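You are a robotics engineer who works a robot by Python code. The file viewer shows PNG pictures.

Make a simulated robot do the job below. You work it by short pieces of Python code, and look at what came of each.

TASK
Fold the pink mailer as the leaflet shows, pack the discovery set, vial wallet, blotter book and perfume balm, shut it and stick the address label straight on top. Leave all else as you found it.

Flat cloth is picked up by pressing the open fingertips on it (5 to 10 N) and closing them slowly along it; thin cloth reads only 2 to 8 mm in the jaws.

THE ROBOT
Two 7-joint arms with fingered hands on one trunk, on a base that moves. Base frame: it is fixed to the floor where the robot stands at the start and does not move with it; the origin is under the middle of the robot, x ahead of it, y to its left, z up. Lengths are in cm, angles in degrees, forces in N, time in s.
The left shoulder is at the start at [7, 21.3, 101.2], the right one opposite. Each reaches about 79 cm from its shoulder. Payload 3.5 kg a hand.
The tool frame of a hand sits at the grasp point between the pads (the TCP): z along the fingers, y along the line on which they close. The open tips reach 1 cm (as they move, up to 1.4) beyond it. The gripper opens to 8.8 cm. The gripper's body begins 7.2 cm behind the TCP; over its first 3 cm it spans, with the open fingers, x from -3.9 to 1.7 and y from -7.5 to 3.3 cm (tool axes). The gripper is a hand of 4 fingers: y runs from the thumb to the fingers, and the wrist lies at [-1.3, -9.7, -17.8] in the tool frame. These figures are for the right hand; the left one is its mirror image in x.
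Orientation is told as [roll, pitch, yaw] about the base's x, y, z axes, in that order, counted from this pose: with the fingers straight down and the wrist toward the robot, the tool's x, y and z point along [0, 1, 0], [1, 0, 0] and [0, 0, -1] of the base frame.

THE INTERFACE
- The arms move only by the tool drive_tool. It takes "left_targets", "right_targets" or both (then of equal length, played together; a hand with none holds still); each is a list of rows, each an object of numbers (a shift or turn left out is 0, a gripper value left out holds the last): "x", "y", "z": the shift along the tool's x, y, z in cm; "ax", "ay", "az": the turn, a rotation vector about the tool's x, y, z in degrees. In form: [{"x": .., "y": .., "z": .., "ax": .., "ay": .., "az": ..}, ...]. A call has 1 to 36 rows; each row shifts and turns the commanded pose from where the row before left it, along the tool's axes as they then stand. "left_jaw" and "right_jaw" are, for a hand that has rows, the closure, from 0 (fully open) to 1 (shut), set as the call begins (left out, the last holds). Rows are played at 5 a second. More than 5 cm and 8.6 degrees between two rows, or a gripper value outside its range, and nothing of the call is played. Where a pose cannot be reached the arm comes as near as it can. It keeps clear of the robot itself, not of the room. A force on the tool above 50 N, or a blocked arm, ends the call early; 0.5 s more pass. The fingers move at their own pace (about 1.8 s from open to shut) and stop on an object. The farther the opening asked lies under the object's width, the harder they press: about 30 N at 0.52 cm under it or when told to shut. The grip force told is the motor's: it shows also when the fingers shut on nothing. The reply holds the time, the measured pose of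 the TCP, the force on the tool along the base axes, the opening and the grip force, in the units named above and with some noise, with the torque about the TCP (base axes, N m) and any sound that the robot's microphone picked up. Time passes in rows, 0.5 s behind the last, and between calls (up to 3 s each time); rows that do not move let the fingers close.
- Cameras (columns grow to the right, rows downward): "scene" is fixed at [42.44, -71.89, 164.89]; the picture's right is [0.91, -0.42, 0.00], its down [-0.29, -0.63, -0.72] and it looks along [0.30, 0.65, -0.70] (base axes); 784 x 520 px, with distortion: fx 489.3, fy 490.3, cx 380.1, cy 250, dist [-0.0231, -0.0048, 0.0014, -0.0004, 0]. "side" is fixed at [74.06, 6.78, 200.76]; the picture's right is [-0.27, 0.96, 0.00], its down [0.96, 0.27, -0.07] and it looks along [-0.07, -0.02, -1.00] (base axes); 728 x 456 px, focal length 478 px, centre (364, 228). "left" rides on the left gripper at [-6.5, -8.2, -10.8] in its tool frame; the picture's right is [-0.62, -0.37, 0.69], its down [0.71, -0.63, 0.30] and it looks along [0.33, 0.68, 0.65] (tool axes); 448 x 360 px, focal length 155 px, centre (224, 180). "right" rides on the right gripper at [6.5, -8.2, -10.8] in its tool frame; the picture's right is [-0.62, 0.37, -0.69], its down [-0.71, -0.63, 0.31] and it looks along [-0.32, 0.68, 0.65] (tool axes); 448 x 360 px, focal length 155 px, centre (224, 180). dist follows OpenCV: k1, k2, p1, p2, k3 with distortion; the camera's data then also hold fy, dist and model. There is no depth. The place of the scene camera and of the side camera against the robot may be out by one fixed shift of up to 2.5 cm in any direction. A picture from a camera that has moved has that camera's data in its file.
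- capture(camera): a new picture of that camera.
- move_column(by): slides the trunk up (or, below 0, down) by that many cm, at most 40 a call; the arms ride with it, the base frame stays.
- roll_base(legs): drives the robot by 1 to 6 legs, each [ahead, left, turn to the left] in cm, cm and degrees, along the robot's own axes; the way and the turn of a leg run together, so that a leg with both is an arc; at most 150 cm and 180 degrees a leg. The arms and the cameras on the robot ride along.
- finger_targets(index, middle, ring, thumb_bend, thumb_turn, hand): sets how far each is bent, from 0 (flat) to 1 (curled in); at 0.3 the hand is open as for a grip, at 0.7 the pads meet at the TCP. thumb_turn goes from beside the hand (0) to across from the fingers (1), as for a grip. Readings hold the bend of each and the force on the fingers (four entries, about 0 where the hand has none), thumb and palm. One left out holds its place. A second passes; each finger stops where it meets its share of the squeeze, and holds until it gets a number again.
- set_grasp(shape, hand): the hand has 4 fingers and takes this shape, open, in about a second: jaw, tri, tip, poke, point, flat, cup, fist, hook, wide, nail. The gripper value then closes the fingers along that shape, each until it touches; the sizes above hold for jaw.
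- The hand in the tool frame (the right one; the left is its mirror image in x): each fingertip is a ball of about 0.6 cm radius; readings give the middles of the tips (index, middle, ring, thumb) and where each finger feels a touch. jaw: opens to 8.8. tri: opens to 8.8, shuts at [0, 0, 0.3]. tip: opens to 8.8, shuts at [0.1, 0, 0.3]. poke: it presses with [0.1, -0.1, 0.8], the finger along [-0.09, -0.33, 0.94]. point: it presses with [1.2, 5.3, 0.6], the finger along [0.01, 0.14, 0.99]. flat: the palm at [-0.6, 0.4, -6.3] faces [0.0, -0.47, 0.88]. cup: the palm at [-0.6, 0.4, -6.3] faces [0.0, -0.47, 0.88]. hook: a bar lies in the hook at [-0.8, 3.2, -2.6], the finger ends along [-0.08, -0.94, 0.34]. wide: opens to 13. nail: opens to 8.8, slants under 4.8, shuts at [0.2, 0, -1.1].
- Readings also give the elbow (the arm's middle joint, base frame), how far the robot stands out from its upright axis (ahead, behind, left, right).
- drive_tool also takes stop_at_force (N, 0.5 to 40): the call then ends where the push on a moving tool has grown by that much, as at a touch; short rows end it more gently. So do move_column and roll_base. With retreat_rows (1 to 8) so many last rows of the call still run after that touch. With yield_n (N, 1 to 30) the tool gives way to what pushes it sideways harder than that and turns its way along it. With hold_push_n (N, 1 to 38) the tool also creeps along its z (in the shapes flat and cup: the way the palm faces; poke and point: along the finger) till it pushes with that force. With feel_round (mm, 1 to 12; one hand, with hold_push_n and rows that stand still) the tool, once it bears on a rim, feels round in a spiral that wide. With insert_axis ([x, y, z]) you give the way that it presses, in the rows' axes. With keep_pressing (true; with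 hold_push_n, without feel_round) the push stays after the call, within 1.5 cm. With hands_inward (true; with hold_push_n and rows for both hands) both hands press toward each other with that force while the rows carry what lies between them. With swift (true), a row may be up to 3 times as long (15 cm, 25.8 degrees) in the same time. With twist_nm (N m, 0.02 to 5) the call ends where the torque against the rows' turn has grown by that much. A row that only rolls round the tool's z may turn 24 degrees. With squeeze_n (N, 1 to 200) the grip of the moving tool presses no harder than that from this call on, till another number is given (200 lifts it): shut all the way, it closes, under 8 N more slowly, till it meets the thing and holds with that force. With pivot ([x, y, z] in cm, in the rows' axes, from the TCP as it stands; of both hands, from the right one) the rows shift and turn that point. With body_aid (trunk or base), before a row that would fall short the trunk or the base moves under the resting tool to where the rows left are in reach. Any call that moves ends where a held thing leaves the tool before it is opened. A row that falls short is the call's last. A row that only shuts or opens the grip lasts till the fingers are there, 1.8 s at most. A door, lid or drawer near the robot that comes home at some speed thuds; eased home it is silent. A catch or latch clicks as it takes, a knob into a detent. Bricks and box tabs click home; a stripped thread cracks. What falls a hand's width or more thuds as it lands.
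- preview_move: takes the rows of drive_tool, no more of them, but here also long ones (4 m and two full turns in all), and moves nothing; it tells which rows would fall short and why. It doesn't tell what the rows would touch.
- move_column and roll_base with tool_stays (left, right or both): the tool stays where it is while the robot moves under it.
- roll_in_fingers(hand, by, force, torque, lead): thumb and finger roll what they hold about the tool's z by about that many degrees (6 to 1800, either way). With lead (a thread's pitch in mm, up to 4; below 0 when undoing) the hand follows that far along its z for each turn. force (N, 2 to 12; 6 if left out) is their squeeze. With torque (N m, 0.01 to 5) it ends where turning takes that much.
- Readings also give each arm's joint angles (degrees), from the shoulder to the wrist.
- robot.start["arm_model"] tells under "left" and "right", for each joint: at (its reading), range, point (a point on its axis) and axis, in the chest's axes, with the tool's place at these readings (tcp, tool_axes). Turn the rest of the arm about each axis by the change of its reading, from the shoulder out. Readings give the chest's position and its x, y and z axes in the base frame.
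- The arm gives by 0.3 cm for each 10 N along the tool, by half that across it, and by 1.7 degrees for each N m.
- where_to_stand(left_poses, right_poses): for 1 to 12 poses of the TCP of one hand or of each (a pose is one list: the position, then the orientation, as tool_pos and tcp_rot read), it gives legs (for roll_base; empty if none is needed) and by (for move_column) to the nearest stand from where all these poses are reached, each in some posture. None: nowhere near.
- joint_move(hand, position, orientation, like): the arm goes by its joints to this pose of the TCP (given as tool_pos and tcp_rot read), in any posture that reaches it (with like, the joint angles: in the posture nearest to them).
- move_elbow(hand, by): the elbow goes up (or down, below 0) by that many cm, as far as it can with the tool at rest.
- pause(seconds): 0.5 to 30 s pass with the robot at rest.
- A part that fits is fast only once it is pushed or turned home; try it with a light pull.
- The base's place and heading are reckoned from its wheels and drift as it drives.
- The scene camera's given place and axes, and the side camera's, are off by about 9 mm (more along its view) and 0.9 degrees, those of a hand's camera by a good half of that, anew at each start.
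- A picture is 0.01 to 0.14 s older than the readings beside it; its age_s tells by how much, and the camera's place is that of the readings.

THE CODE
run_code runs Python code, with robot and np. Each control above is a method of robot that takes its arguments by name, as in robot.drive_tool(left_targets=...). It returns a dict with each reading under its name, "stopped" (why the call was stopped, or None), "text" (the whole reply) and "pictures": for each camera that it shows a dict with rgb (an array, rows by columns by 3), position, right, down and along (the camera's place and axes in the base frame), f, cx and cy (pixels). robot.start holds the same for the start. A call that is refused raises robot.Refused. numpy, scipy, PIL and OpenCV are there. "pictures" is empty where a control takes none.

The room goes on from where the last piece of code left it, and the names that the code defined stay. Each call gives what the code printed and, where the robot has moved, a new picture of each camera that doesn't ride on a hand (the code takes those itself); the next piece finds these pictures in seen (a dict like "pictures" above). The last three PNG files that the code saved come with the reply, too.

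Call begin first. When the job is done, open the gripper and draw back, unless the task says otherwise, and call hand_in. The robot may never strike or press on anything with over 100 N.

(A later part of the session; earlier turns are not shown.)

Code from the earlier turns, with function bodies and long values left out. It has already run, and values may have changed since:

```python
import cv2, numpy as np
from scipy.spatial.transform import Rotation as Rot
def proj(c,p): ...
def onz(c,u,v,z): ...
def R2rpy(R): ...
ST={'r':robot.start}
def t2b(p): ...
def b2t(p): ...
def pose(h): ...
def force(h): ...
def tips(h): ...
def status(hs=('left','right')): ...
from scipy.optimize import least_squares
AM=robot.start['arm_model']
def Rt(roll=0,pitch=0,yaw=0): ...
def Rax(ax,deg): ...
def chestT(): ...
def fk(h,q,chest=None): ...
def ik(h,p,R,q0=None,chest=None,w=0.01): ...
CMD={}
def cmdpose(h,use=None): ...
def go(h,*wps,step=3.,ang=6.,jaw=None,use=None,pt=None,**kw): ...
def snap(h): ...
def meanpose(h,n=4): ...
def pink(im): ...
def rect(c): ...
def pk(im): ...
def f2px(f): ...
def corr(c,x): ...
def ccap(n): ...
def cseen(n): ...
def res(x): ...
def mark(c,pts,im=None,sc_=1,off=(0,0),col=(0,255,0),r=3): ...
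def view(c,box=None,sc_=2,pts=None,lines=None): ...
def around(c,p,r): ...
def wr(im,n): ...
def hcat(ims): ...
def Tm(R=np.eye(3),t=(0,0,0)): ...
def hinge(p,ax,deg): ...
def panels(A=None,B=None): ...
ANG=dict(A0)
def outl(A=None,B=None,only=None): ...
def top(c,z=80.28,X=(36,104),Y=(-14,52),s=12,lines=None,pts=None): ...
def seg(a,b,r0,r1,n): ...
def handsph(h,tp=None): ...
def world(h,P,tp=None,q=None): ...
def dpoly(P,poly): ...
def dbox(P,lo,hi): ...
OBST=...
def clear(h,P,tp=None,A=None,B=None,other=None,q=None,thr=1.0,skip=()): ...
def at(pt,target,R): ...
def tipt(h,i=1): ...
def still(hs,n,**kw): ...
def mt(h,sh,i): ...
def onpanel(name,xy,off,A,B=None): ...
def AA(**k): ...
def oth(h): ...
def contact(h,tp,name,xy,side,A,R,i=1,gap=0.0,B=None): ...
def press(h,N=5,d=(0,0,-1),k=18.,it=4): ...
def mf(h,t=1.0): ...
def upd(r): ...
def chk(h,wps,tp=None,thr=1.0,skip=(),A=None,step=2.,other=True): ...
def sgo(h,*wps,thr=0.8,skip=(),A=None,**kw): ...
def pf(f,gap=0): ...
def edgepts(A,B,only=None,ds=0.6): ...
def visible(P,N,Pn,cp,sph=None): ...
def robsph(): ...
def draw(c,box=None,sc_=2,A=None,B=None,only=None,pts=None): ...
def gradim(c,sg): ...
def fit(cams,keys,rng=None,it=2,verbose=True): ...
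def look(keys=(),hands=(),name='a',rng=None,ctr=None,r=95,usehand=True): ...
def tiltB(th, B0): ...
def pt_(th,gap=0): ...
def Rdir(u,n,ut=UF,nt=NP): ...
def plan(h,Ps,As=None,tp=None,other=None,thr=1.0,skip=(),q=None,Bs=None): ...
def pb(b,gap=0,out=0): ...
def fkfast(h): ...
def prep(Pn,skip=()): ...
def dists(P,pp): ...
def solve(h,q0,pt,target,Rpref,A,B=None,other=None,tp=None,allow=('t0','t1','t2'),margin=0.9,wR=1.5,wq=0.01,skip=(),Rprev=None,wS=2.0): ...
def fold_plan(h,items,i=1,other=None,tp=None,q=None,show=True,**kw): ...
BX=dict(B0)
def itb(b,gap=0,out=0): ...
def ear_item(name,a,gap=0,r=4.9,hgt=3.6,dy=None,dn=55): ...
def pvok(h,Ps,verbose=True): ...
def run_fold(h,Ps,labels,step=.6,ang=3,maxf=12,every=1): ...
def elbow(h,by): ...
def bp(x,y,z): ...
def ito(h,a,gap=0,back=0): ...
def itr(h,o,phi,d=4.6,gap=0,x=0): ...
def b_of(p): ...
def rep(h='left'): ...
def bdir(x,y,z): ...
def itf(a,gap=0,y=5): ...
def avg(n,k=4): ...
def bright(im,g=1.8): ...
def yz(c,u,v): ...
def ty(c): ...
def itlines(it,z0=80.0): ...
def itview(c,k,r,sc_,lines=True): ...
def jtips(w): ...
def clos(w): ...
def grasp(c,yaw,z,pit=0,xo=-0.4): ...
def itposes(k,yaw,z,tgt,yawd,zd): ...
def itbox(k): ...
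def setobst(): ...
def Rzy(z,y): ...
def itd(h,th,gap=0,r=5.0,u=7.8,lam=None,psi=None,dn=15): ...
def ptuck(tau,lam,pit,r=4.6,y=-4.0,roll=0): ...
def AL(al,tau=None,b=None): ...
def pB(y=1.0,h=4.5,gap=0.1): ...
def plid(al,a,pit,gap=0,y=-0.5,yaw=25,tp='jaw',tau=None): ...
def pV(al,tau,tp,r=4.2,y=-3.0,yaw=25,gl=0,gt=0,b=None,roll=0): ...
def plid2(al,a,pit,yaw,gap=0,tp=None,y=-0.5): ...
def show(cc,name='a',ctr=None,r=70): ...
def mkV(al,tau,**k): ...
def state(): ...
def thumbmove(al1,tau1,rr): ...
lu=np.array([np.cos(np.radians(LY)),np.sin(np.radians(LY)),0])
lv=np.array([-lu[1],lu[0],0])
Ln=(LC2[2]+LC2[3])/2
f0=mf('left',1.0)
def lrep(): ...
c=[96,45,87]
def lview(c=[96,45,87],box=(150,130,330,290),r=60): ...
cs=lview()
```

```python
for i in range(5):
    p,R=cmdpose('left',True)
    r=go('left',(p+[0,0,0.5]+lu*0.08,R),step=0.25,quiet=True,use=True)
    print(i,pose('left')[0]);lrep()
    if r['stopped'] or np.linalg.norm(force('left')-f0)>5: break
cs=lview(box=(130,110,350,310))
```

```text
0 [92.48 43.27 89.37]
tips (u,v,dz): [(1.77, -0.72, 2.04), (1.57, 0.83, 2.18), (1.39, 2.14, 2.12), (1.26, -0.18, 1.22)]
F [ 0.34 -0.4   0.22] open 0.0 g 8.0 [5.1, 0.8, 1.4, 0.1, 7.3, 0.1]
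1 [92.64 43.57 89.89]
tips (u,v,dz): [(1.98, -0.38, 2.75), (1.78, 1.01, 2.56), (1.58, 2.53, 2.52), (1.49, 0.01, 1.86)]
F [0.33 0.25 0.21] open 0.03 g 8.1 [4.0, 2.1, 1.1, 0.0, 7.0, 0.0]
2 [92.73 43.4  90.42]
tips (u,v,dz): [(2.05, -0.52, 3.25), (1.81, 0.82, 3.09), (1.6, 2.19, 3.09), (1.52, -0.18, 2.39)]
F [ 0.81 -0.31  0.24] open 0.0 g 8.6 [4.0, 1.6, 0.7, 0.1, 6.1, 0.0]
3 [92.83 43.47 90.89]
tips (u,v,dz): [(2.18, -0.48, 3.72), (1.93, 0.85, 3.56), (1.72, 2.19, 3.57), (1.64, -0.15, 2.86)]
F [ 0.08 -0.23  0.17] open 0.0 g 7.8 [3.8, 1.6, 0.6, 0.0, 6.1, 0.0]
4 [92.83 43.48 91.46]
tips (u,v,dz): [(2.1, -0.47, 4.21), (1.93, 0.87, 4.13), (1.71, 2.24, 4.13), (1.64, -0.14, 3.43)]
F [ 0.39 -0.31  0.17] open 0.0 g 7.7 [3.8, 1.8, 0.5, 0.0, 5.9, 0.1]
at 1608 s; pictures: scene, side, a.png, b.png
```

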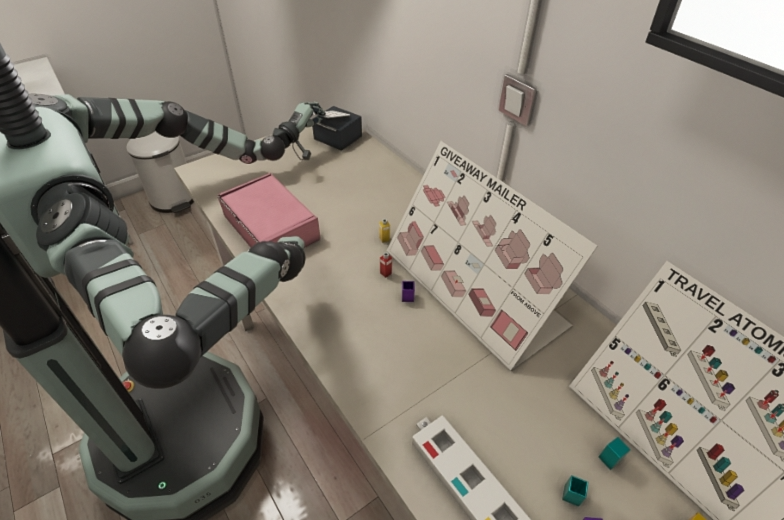

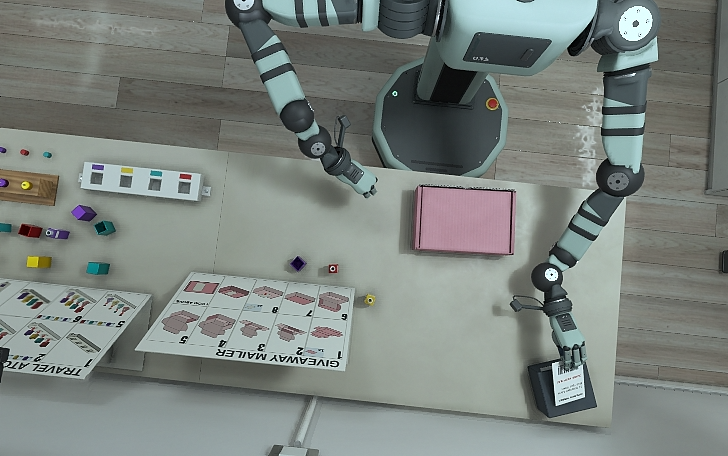

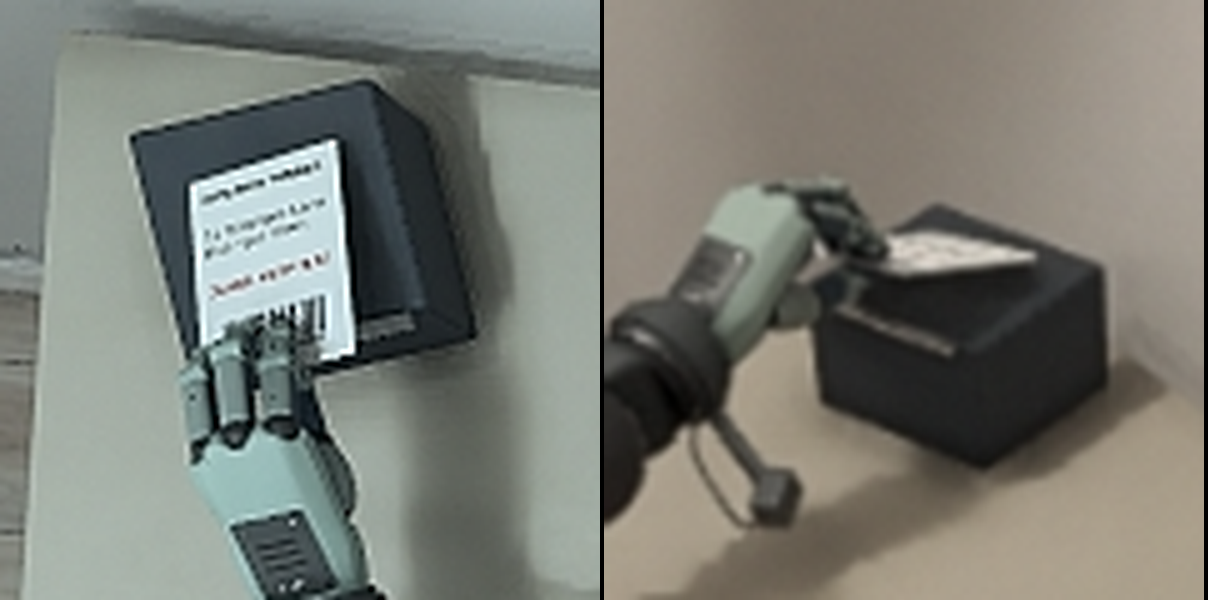

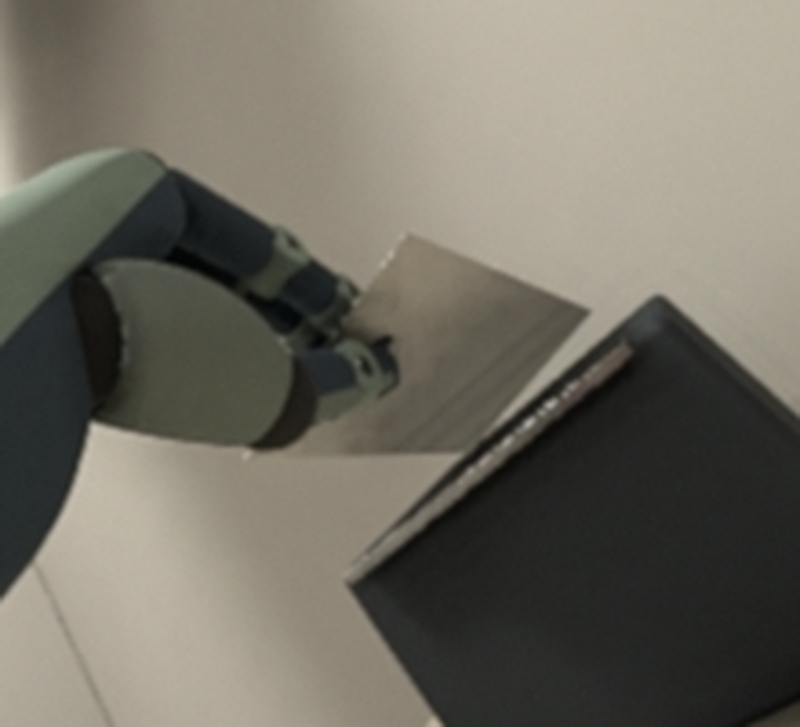

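```python
for i in range(3):
    p,R=cmdpose('left',True)
    r=go('left',(p+[0,0,1.0],R),step=0.3,quiet=True,use=True)
    print(i,pose('left')[0]);lrep()
    if r['stopped'] or np.linalg.norm(force('left')-f0)>5: break
cs=lview(c=[96,45,90],box=(130,110,350,310))
```

```text
0 [92.9  43.42 92.35]
tips (u,v,dz): [(2.15, -0.55, 5.1), (1.98, 0.78, 5.02), (1.76, 2.15, 5.03), (1.68, -0.22, 4.32)]
F [ 0.27 -0.47  0.19] open 0.0 g 8.6 [3.7, 1.8, 0.5, 0.0, 6.0, 0.1]
1 [92.93 43.58 93.45]
tips (u,v,dz): [(2.28, -0.52, 6.22), (2.06, 0.92, 6.12), (1.84, 2.29, 6.12), (1.77, -0.08, 5.42)]
F [ 0.68 -0.31  0.55] open 0.0 g 7.8 [4.3, 1.6, 0.6, 0.1, 6.5, 0.0]
2 [92.87 43.58 94.39]
tips (u,v,dz): [(2.22, -0.5, 7.16), (2.01, 0.94, 7.06), (1.79, 2.31, 7.06), (1.71, -0.06, 6.36)]
F [ 0.19 -0.6   0.56] open 0.03 g 7.9 [3.8, 1.8, 0.3, 0.1, 5.9, 0.0]
at 1613 s; pictures: scene, side, a.png, b.png
```

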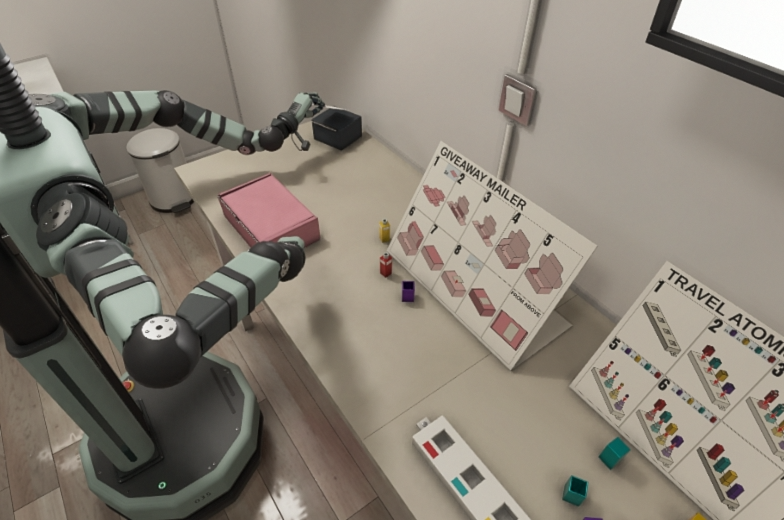

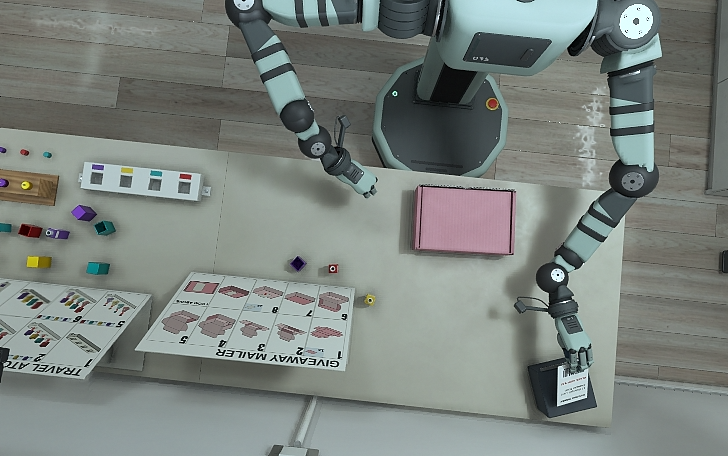

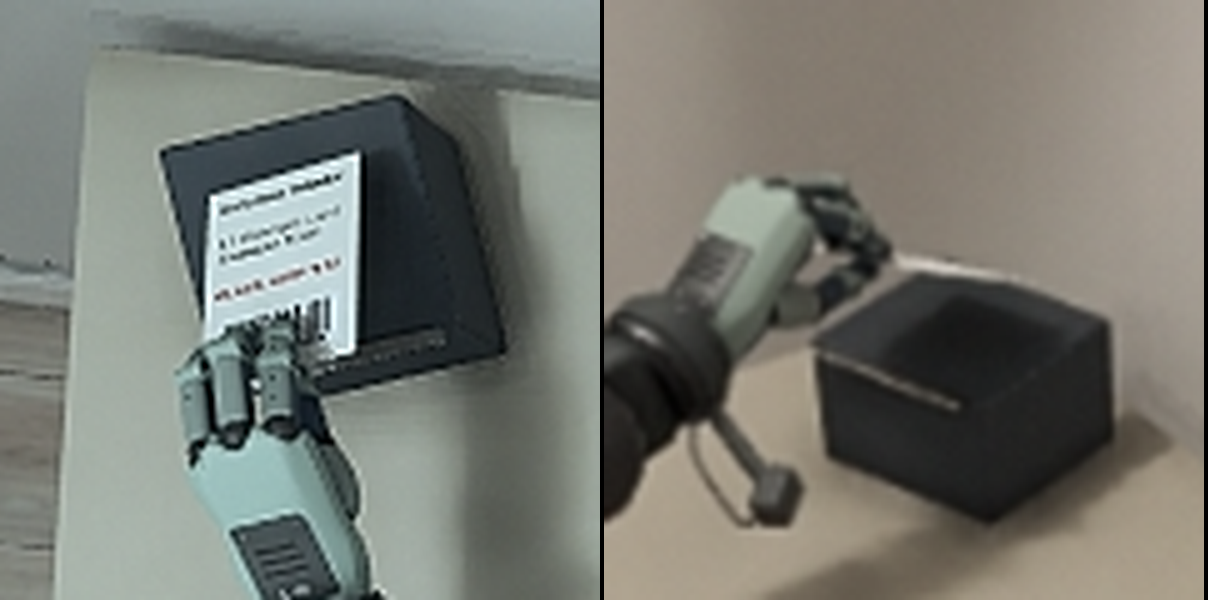

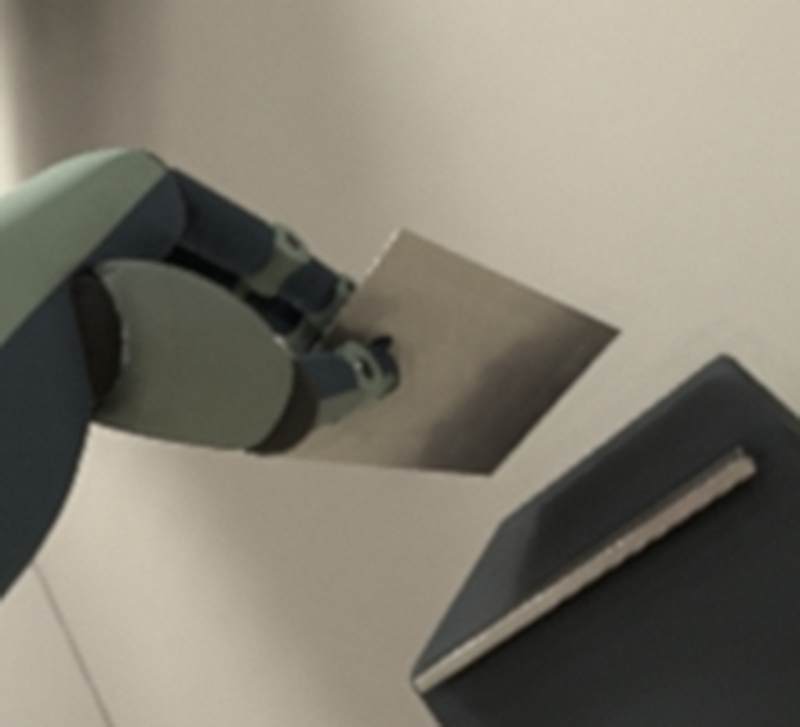

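```python
LL,LW_=11.3,7.6
LP=np.array([[0,LW_/2,0],[0,-LW_/2,0],[LL,-LW_/2,0],[LL,LW_/2,0]]) # nl, nr, fr, fl
bx=around(cs[0],[96,45,90],60)
def unrot(u,v,bx,s,W=600): return ((W-1-u+.5)/s-.5+bx[0],(W-1-v+.5)/s-.5+bx[1])
def unz(u,v,bx,s): return ((u+.5)/s-.5+bx[0],(v+.5)/s-.5+bx[1])
obs=[(cs[0],3,unrot(210,196,bx,5),1),(cs[0],2,unrot(362,152,bx,5),1),(cs[0],1,unrot(356,355,bx,5),1)]
b2=(130,110,350,310);s2=800/220
obs+=[(cs[2],1,unz(402,230,b2,s2),.4),(cs[2],2,unz(620,332,b2,s2),.4),(cs[2],3,unz(493,475,b2,s2),.4)]
def labT(x): return np.array(x[:3]),Rax('z',x[5])@Rax('y',x[4])@Rax('x',x[3])
def labpts(x):
    o,R=labT(x);return LP@R.T+o
def res(x,obs):
    P=labpts(x);return np.concatenate([(proj(c,t2b(P[i]))[0]-np.array(uv))*w for c,i,uv,w in obs])
s=least_squares(res,[91.5,43,95,0,25,19],args=(obs,))
print(s.x,s.fun.round(1));print(labpts(s.x))
o,RL=labT(s.x);p,R=pose('left')
print('tips in label frame',((tips('left')-o)@RL))
LT=(R.T@(o-p),R.T@RL);print(LT)
P=labpts(s.x);ln=[np.vstack([P,P[:1]])]
c=[96,45,90]
wr(hcat([np.rot90(view(cs[0],around(cs[0],c,60),5,lines=ln),2),view(cs[1],around(cs[1],c,50),6,lines=ln)]),'a')
wr(view(cs[2],b2,s2,lines=ln),'b')
```

```text
[91.52 43.31 94.97 -8.52 26.1  14.58] [-0.2  0.   0.4 -0.4  0.   0.2  0.1  0.1  0.3 -0.5 -0.2 -0. ]
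[[ 90.34  46.89  94.47]
 [ 92.71  39.74  95.48]
 [102.53  42.29  90.51]
 [100.16  49.44  89.5 ]]
tips in label frame [[ 1.93 -0.77  0.52]
 [ 1.68  0.66  0.51]
 [ 1.38  2.02  0.57]
 [ 1.79 -0.24 -0.36]]
(array([ 0.33, -0.11, -1.57]), array([[-0.07,  0.99,  0.11],
       [-0.04, -0.11,  0.99],
       [ 1.  ,  0.07,  0.05]]))
at 1613 s; pictures: a.png, b.png
```

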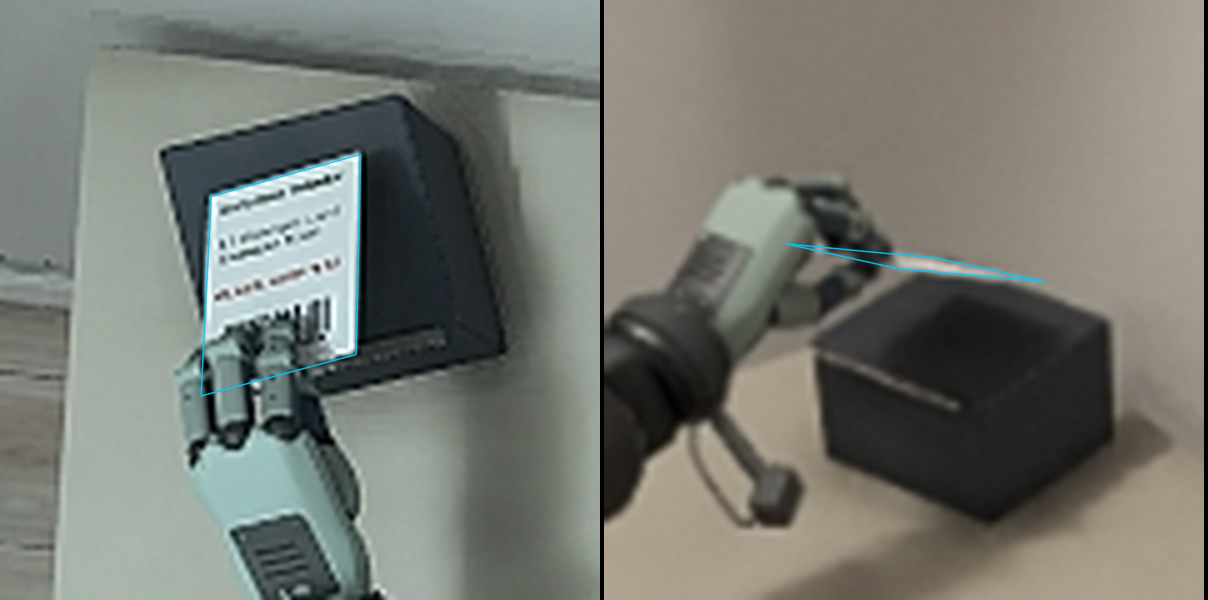

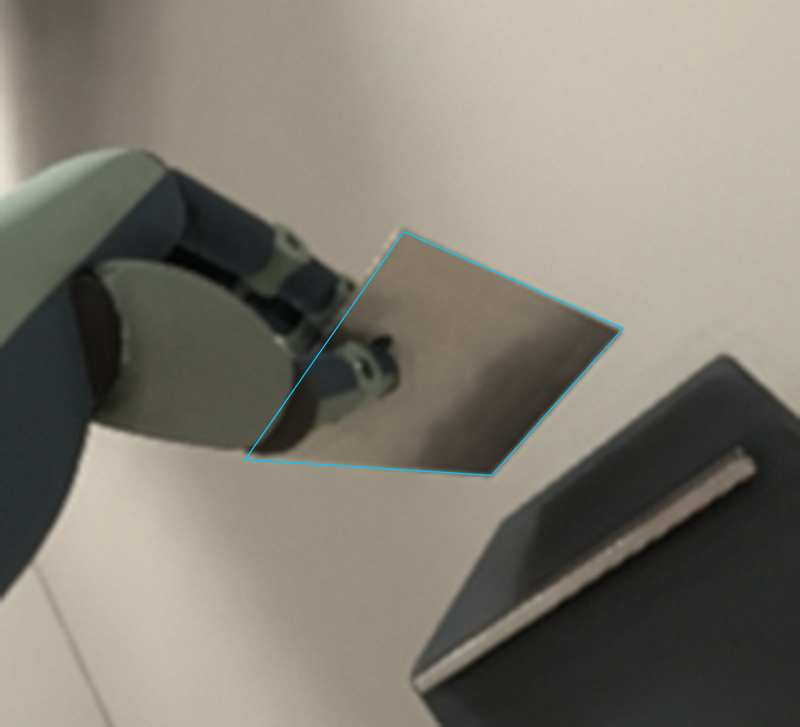

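```python
OBST['disp']=([92,37.5,80],[108,54,87.6])
def lidz(x): return 87.6-(7.7-x)*0.5/14.9
def labpose(th,xf=5.9,y=-1.9,h=0.0,da=0,roll=0):
    RL=Rax('z',BX['a']+da)@Rax('y',th)@Rax('x',roll)
    far=bp(xf,y,lidz(xf)+h);o=far-RL@[LL,0,0]
    R=RL@LT[1].T;return (o-R@LT[0],R)
for th in (15,20,25,30):
    P=labpose(th);q,e=ik('left',*P)
    print(th,P[0],R2rpy(P[1]).round(1),q.round(),round(e,2),clear('left',P,q=q,thr=2.0,other=oth('right')))
print(AM['left']['range'])
print(chestT(), b2t(ST['r']['left_elbow']))
pc,Rc=cmdpose('left',True)
Ps=[(pc+[-3,-1,6],Rc),(np.array([78,34,101]),Rt(3,-66,14)),(np.array([66,23,100]),Rt(6,-66,10)),labpose(25,h=6),labpose(25,h=1)]
plan('left',Ps,other=oth('right'),thr=2.5)
print(pvok('left',Ps))
```

```text
15 [58.19 16.1  90.2 ] [ 30.3 -75.7 -24.6] [   6.   -1.  104.   80.  -83.  -26. -171.] 5.16 f[th -0.3 t3 -0.0] lid[th 0.4 t3 0.7] t[th 0.4 t3 0.7]
20 [58.46 16.11 91.  ] [ 23.3 -71.1 -17.9] [   9.    2.  101.   84.  -83.  -19. -171.] 6.65 f[th 0.9 t3 1.2] lid[th 1.4 t3 1.7] t[th 1.4 t3 1.7]
25 [58.8  16.12 91.78] [ 19.  -66.4 -13.9] [  13.    6.   97.   90.  -83.  -10. -171.] 8.01 
30 [59.2  16.14 92.53] [ 16.  -61.5 -11.3] [  19.   11.   92.   97.  -83.    1. -171.] 9.16 
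[[-66.0, 170.0], [-23.0, 147.0], [-147.0, 147.0], [2.0, 144.0], [-84.0, 84.0], [-115.0, 115.0], [-172.0, 172.0]]
(array([ 17.19,  18.25, 114.01]), array([[ 1.,  0.,  0.],
       [-0.,  1., -0.],
       [-0.,  0.,  1.]])) [ 50.54  48.68 104.6 ]
0 [ 89.8  42.4 100.3] [  83   29   57   72  -57   64 -107] 0.0 other[arm -6.1 t3 -2.2 wrist -2.0 th -1.5 t1 -0.7 t2 -0.4 t0 -0.2 palm 0.6 cam 0.9 f2 1.4 f0 1.4 f1 1.4]
1 [ 78  34 101] [  49   27  101   99  -83   38 -171] 1.9 f[arm 2.1] lid[arm 2.5] efl[arm 2.2] ol[arm 1.9] sl[arm 1.9] il[arm 2.0] dl[arm 2.5] other[arm -0.1]
2 [ 66  23 100] [  29   16  102  103  -83   10 -171] 10.0 f[arm 0.7] lid[arm 1.5] t[arm 1.5]
3 [58.8 16.1 97.8] [  24   13   91  102  -83   -1 -171] 11.0 
4 [58.8 16.1 92.8] [  14    7   96   91  -83   -9 -171] 8.5 
PREVIEW left hand would fall short: row 9, 10, 11, 12, 13, 14, 15, 16 (row 9: joint 6 at its end (1 is at the shoulder); short by 2.3 cm and 0.0 degrees; the last pose is in reach with the trunk moved by -50.0 cm; with body_aid the robot looks for a place from which the rows are in reach)
False
at 1613 s; pictures: scene, side
```

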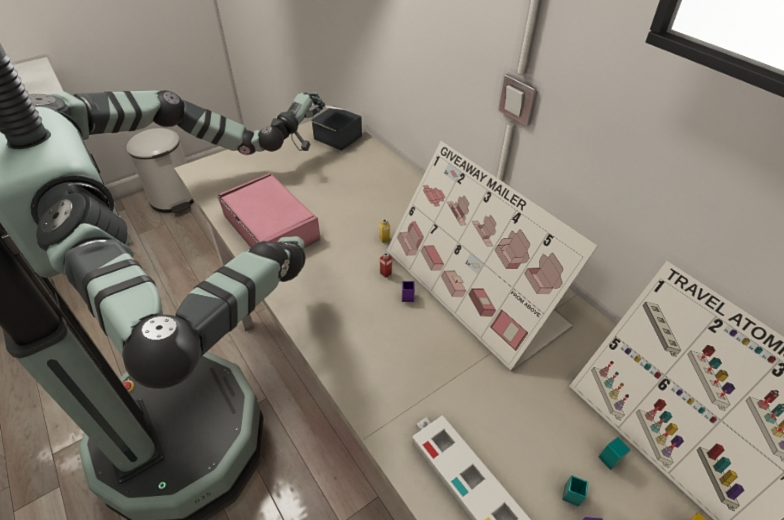

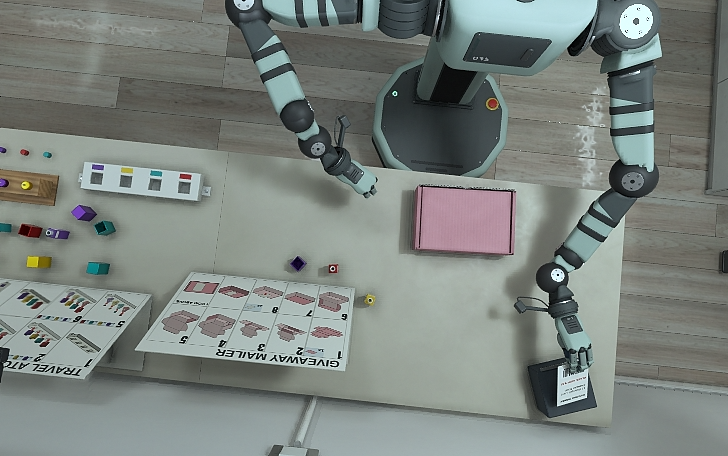

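```python
lo,hi=np.array(AM['left']['range']).T
qcur=np.array(ST['r']['left_joint angles'],float)
def marg(h,q):
    lo,hi=np.array(AM[h]['range']).T;return np.minimum(q-lo,hi-q)
for cx in (15,8,2):
    for cy in (2,-6,-14):
        for cz in (114,106):
            ch=(np.array([cx,cy,cz],float),np.eye(3))
            q,e=ik('left',*labpose(24),q0=qcur,chest=ch)
            pts=fk('left',q,ch)[2]
            print(cx,cy,cz,q.round().astype(int),round(e,1),'marg',marg('left',q).min().round(),'elbow',pts[3].round())
```

```text
15 2 114 [  17   41   96  119  -83    1 -171] 3.7 marg 1.0 elbow [29. 41. 91.]
15 2 106 [  33   53   87  134  -83   12 -171] 6.3 marg 1.0 elbow [33. 45. 89.]
15 -6 114 [  12   53  101  127  -83    3 -171] 0.5 marg 1.0 elbow [26. 37. 94.]
15 -6 106 [  25   64   94  140  -83   12 -171] 2.6 marg 1.0 elbow [29. 41. 92.]
15 -14 114 [   9   67  104  124  -83    3 -155] 0.1 marg 1.0 elbow [ 25.  33. 100.]
15 -14 106 [  19   76  100  139  -83   12 -161] 0.1 marg 1.0 elbow [25. 35. 97.]
8 2 114 [  29   36   94  111  -83   14 -171] 1.2 marg 1.0 elbow [27. 38. 92.]
8 2 106 [  44   44   87  124  -83   25 -171] 3.4 marg 1.0 elbow [31. 42. 89.]
8 -6 114 [  30   50   92  115  -83   15 -163] 0.1 marg 1.0 elbow [26. 36. 96.]
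8 -6 106 [  39   55   91  129  -83   25 -171] 0.3 marg 1.0 elbow [27. 38. 91.]
8 -14 114 [  37   63   83  111  -83   15 -146] 0.1 marg 1.0 elbow [ 24.  32. 101.]
8 -14 106 [  59   70   68  126  -83   24 -150] 0.1 marg 1.0 elbow [25. 34. 99.]
2 2 114 [  41   32   88   99  -83   24 -164] 0.1 marg 1.0 elbow [26. 37. 94.]
2 2 106 [  50   37   88  113  -83   33 -171] 0.6 marg 1.0 elbow [28. 39. 90.]
2 -6 114 [  47   46   79  101  -83   25 -150] 0.1 marg 1.0 elbow [25. 34. 98.]
2 -6 106 [  60   51   75  115  -83   34 -157] 0.1 marg 1.0 elbow [26. 37. 95.]
2 -14 114 [  57   56   65   98  -83   25 -134] 0.0 marg 1.0 elbow [ 24.  30. 103.]
2 -14 106 [  77   62   54  112  -80   32 -137] 0.0 marg 4.0 elbow [ 24.  32. 101.]
at 1613 s; pictures: none, as the robot has not moved
```

```python
def ikm(h,P,q0,ch):
    m=AM[h];lo,hi=np.array(m['range']).T;p,R=P
    def f(q):
        a,A,_=fk(h,q,ch);mg=np.minimum(q-lo,hi-q)
        return np.r_[(a-p)*3,Rot.from_matrix(R.T@A).as_rotvec()*75,0.003*(q-q0),np.minimum(mg-30,0)*0.03]
    s=least_squares(f,np.clip(q0,lo+2,hi-2),bounds=(lo+1,hi-1),max_nfev=50)
    return s.x,np.linalg.norm(s.fun[:6])/3
qr=np.array(ST['r']['right_joint angles'],float)
ptR=np.array([0.23,0.02,0.22])
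PR=at(ptR,bp(4.6,-1.9,88.2),Rt(0,-12,60))
PR2=at(ptR,bp(-4.6,-4.9,88.2),Rt(0,-12,60))
for cx,cy,cz,a in [(0,0,110,0),(0,8,110,0),(-5,8,110,0),(-5,14,110,0),(-10,14,108,0),(-5,8,104,0),(0,0,110,20),(-4,-4,110,25),(-4,-10,108,30),(-8,0,106,25),(-8,6,106,15)]:
    ch=(np.array([cx,cy,cz],float),Rax('z',a))
    q,e=ikm('left',labpose(24),qcur,ch);pts=fk('left',q,ch)[2]
    q2,e2=ikm('right',PR,np.array([70,40,0,60,0,0,0.]),ch);pts2=fk('right',q2,ch)[2]
    print(cx,cy,cz,a,'L',q.round().astype(int),round(e,1),marg('left',q).min().round(),((pts[3]-ch[0])@ch[1]).round(),'R',q2.round().astype(int),round(e2,1),marg('right',q2).min().round())
print([k for k in ST['r'].keys()])
print(ST['r'].get('stands out'), ST['r']['text'][-900:])
```

```text
0 0 110 0 L [  33   35  109  106  -67   22 -167] 0.0 5.0 [ 22.  36. -21.] R [ 89 -22  35  12   0 -39 -51] 0.9 1.0
0 8 110 0 L [  46   22   90   97  -83   30 -171] 0.1 1.0 [ 27.  30. -20.] R [ 97  -4  50  40   8 -31 -68] 0.0 19.0
-5 8 110 0 L [  47   20   96   86  -71   29 -161] 0.0 11.0 [ 28.  29. -19.] R [ 88 -13  41  12   0 -43 -60] 2.4 10.0
-5 14 110 0 L [  50    9   91   76  -75   32 -162] 0.0 9.0 [ 30.  23. -19.] R [ 88  -7  43  12   0 -48 -65] 1.2 10.0
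-10 14 108 0 L [  61    8   84   65  -67   40 -145] 0.0 17.0 [ 32.  22. -15.] R [ 89  -7  43  11   0 -45 -65] 5.0 9.0
-5 8 104 0 L [  56   23   93   94  -73   39 -165] 0.0 7.0 [ 30.  30. -16.] R [ 94 -13  40  12   0 -48 -56] 2.1 10.0
0 0 110 20 L [  54   14   85   85  -63   27 -149] 0.0 21.0 [ 30.  26. -17.] R [113   7  16  65 -15 -12 -37] 0.0 30.0
-4 -4 110 25 L [  65    7   72   67  -56   29 -125] 0.0 28.0 [ 33.  22. -13.] R [106   6  13  47 -17 -19 -31] 0.0 29.0
-4 -10 108 30 L [  77    6   59   63  -52   32 -106] 0.0 29.0 [35. 22. -8.] R [106   6  16  43 -12 -22 -29] 0.0 29.0
-8 0 106 25 L [  71   -2   74   58  -48   33 -119] 0.0 21.0 [ 34.  18. -11.] R [102  10  12  32 -23 -32 -28] 0.0 30.0
-8 6 106 15 L [  68    4   76   67  -57   40 -132] 0.0 27.0 [ 34.  21. -12.] R [ 93   2  39  14   0 -48 -56] 0.2 12.0
['stopped', 'text', 'time', 'left_tool_pos', 'left_tcp_rot', 'left_ft_force', 'left_mean force', 'left_ft_torque', 'left_opening', 'left_grasp_force', 'left_shape', 'left_bend', 'left_finger forces', 'left_fingertips', 'left_touch', 'left_joint angles', 'left_elbow', 'right_tool_pos', 'right_tcp_rot', 'right_ft_force', 'right_mean force', 'right_ft_torque', 'right_opening', 'right_grasp_force', 'right_shape', 'right_bend', 'right_finger forces', 'right_fingertips', 'right_joint angles', 'right_elbow', 'trunk travel left (down, up)', 'robot x, y, heading', 'stands out', 'chest position', 'chest axes', 'pictures']
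[77.5, 26.5, 37.9, 57.4] 5]]
left_joint angles: [73.4, 23.0, 60.7, 51.7, -49.0, 55.6, -94.3]
left_elbow: [41.52, 56.57, 104.6]
right_tool_pos: [56.13, 3.54, 89.03]
right_tcp_rot: [0.0, -11.9, 69.8]
right_ft_force: [-0.2, -0.9, -0.2]
right_mean force: [0.21, -0.08, -0.02]
right_ft_torque: [0.01, -0.02, -0.05]
right_opening: 0.02
right_grasp_force: 0.0
right_shape: poke
right_bend: [0.71, 0.93, 0.95, 1.0, 1.0]
right_finger forces: [0.0, 0.1, 0.0, 0.1, 0.1, 0.1]
right_fingertips: [[0.23, 0.0, 0.22], [-0.83, -0.32, -4.0], [-2.07, -0.61, -4.61], [0.52, -0.18, -3.39]]
right_joint angles: [114.9, 88.4, 53.1, 125.5, 34.5, -13.2, -111.0]
right_elbow: [32.57, -27.46, 113.96]
trunk travel left (down, up): [-70.3, 13.7]
robot x, y, heading: [13.52, 20.73, 9.7]
stands out: [77.5, 26.5, 37.9, 57.4]
chest position: [13.83, 20.91, 114.01]
chest axes: [[0.9857, 0.1683, -0.0031], [-0.1683, 0.9857, 0.0009], [0.0032, -0.0003, 1.0]]
at 1613 s; pictures: none, as the robot has not moved
```

```python
pc,Rc=cmdpose('left',True)
PL=[(pc+[0,0,3],Rc),(pc+[-3,-1,8],Rc)]
pr,Rr=cmdpose('right')
PRr=[(pr+[0,-1,5],Rr),(pr+[0,-3,13],Rr)]
print(pvok('left',PL),pvok('right',PRr))
plan('left',PL,other=oth('left'),thr=2.5);plan('right',PRr,other=oth('right'),thr=2.5)
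if pvok('left',PL) and pvok('right',PRr):
    go('left',*PL,step=1,use=True);go('right',*PRr,step=2)
sc=cseen('scene')
for uv in [(50,58),(62,105),(18,62)]:
    print(uv,[b2t(onz(sc,*uv,z)).round() for z in (75,90)])
print(ST['r']['stands out'])
```

```text
True True
0 [92.8 43.4 97.3] [ 77  25  62  57 -48  57 -97] 0.0 
1 [ 89.8  42.4 102.3] [  85   31   58   75  -55   65 -107] 0.0 
0 [55.9 -7.1 94. ] [ 121   91   60  126   45  -19 -106] 0.0 
1 [ 55.9  -9.1 102. ] [ 131   90   70  123   59  -29 -101] 0.0 
left p [ 89.94  42.55 102.39] rpy [ -0.3 -66.   19.7] F [-0.1 -0.2 -0.6] open 0.03 g 8.1 ff [3.6, 1.8, 0.3, 0.0, 5.9, 0.0] q [  85   31   59   75  -56   64 -109]
right p [ 55.99  -9.08 101.93] rpy [  0.1 -11.9  60. ] F [ 0.7 -0.  -1.1] open 0.02 g 0.1 ff [0.0, 0.0, 0.0, 0.0, 0.1, 0.1] q [ 132   91   69  124   59  -29 -101]
(50, 58) [array([ 33., 188.,  75.]), array([ 32., 144.,  90.])]
(62, 105) [array([ 29., 136.,  75.]), array([ 29., 101.,  90.])]
(18, 62) [array([ 20., 193.,  75.]), array([ 22., 148.,  90.])]
[74.5, 26.5, 42.2, 57.4]
at 1617 s; pictures: scene, side
```

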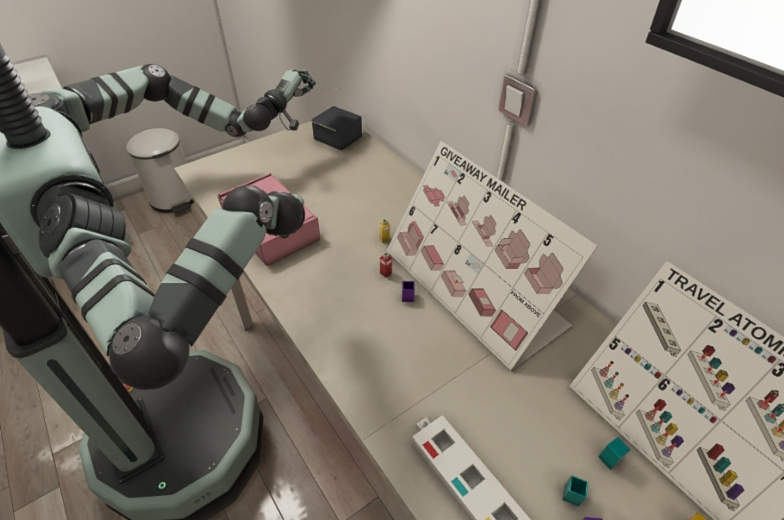

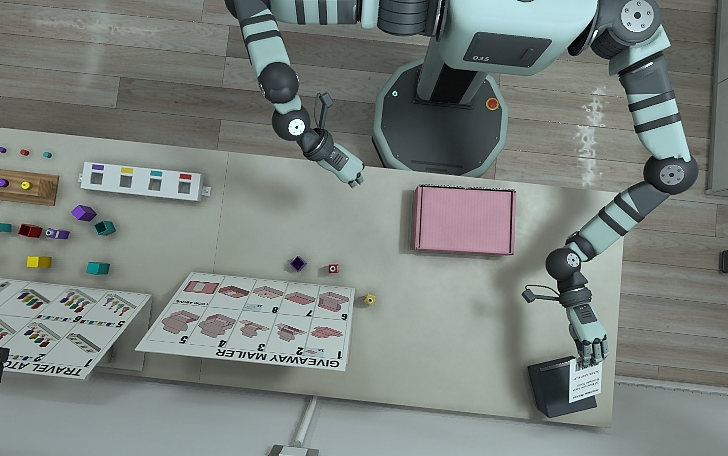

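```python
refS=avg('side',8)
im=top(refS,z=87.4,X=(51,72),Y=(3,34),s=30,lines=[np.vstack([panels(ANG)['lid'][0],panels(ANG)['lid'][0][:1]])])
wr(im,'a')
sc=avg('scene',8)
wr(hcat([view(sc,(480,280,550,360),8),np.rot90(view(refS,(170,268,240,312),10),2)]),'b')
r=upd(robot.roll_base(legs=[[-16.0,-22.3,0],[0,0,25]]));CMD.clear()
status();print(chestT())
```

```text
left p [ 56.41  49.54 102.49] rpy [  0.  -66.1  45. ] F [-0.5  0.3 -0.5] open 0.0 g 7.9 ff [4.1, 1.5, 0.7, 0.0, 6.3, 0.0] q [  85   31   59   75  -56   64 -109]
right p [ 48.   -11.81 101.93] rpy [  0.1 -11.8  85.6] F [ 0.7  0.6 -0.2] open 0.02 g 0.1 ff [0.0, 0.0, 0.0, 0.1, 0.1, 0.0] q [ 132   91   69  124   59  -29 -101]
(array([  1.37,  -3.81, 114.08]), array([[ 0.9 , -0.43,  0.  ],
       [ 0.43,  0.9 ,  0.  ],
       [-0.  ,  0.  ,  1.  ]]))
at 1621 s; pictures: scene, side, a.png, b.png
```

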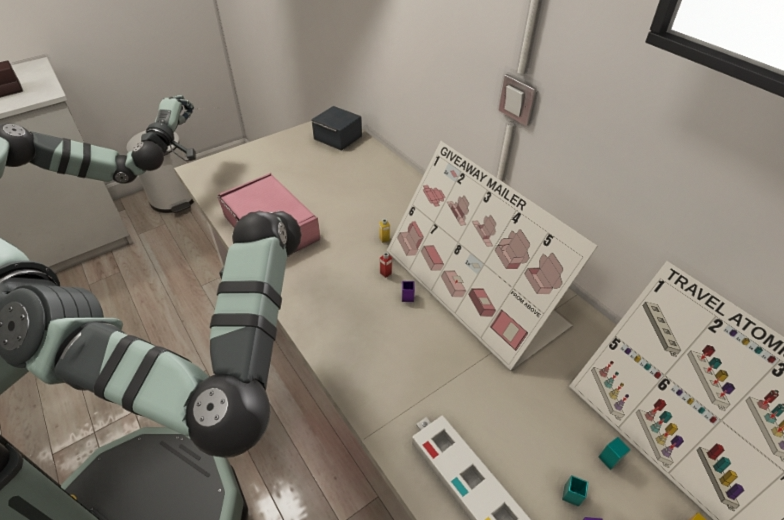

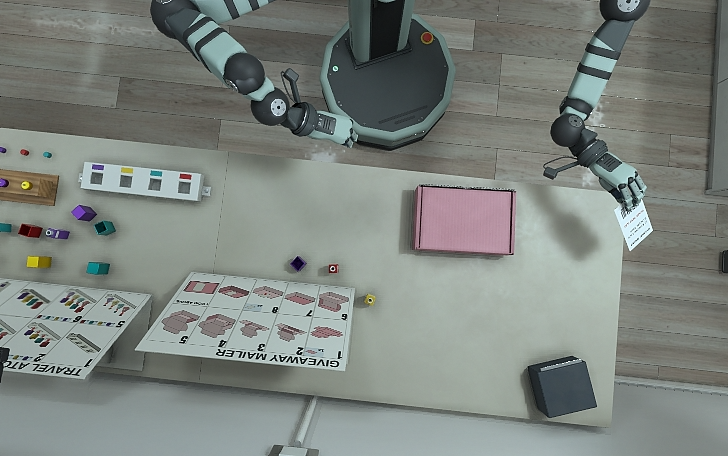

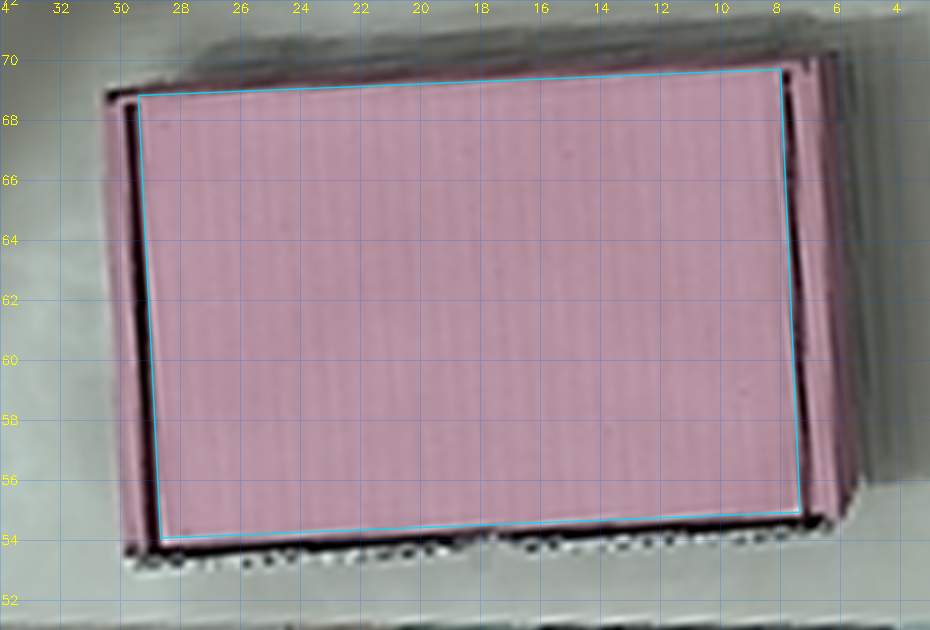

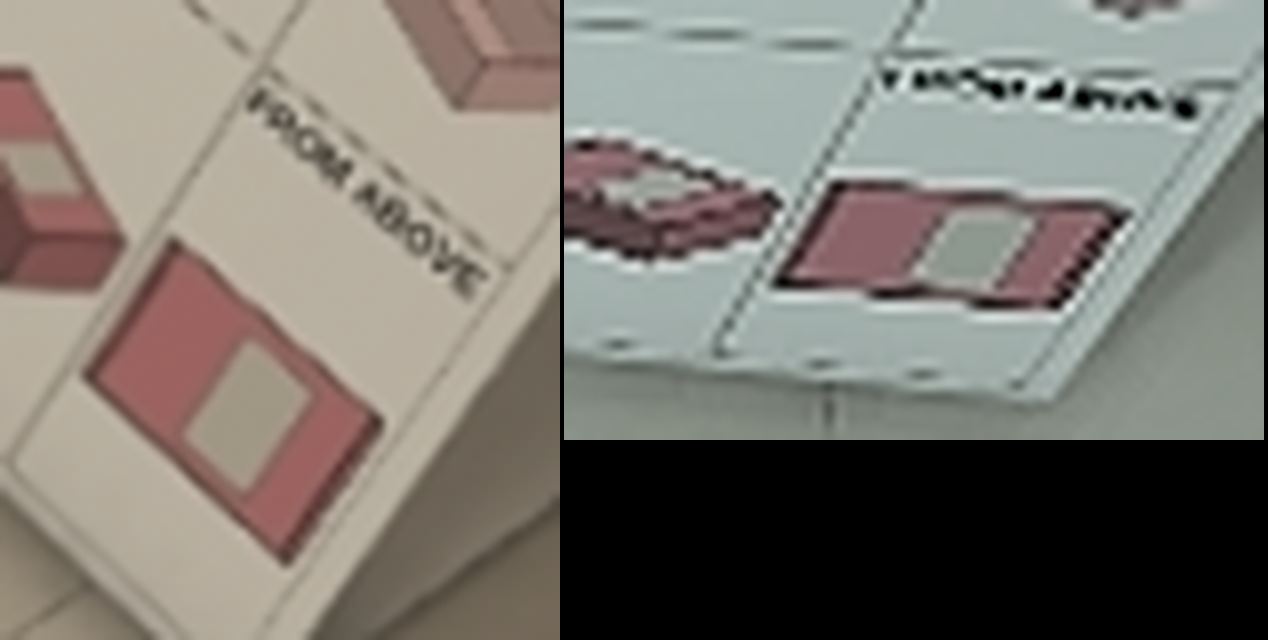

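```python
r=upd(robot.move_column(by=-3));CMD.clear()
pc,Rc=pose('left')
Pt=labpose(24,h=5)
Ps=[(np.array([57,38,100.]),Rt(3,-66,30)),(np.array([58,26,99.]),Rt(10,-66,8)),Pt]
plan('left',Ps+[labpose(24,h=0)],other=oth('left'),thr=2.5)
ok=pvok('left',Ps+[labpose(24,h=0)]);print(ok)
if ok: go('left',*Ps,step=2,ang=4)
def labnow():
    p,R=pose('left');o=p+R@LT[0];RL=R@LT[1];return LP@RL.T+o
def lview2(P=None,c=None):
    cs=[avg('side',4),avg('scene',4),avg('left',2)]
    P=labnow() if P is None else P;ln=[np.vstack([P,P[:1]])];c=c or [61.5,17,90]
    wr(hcat([np.rot90(view(cs[0],around(cs[0],c,60),5,lines=ln),2),view(cs[1],around(cs[1],c,60),5,lines=ln)]),'a')
    wr(view(cs[2],(100,80,400,350),3,lines=ln+outl(only=['lid'])),'b')
    return cs
cs=lview2()
```

```text
0 [ 57.  38. 100.] [  88   25   52   86  -70   66 -120] 0.0 
1 [58. 26. 99.] [  88   17   49   90  -74   60 -124] 0.0 
2 [58.7 16.1 96.6] [  84    8   46   86  -74   51 -123] 0.0 
3 [58.7 16.1 91.6] [  77    5   44   77  -76   48 -121] 0.0 f[th 1.9 t3 2.2] lid[th 2.3] t[th 2.3]
True
left p [58.88 15.92 96.6 ] rpy [ 19.1 -67.3 -13.8] F [0.3 0.2 0. ] open 0.0 g 8.3 ff [4.0, 1.2, 0.8, 0.0, 6.0, 0.0] q [  87    7   44   88  -75   54 -122]
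at 1626 s; pictures: scene, side, a.png, b.png
```

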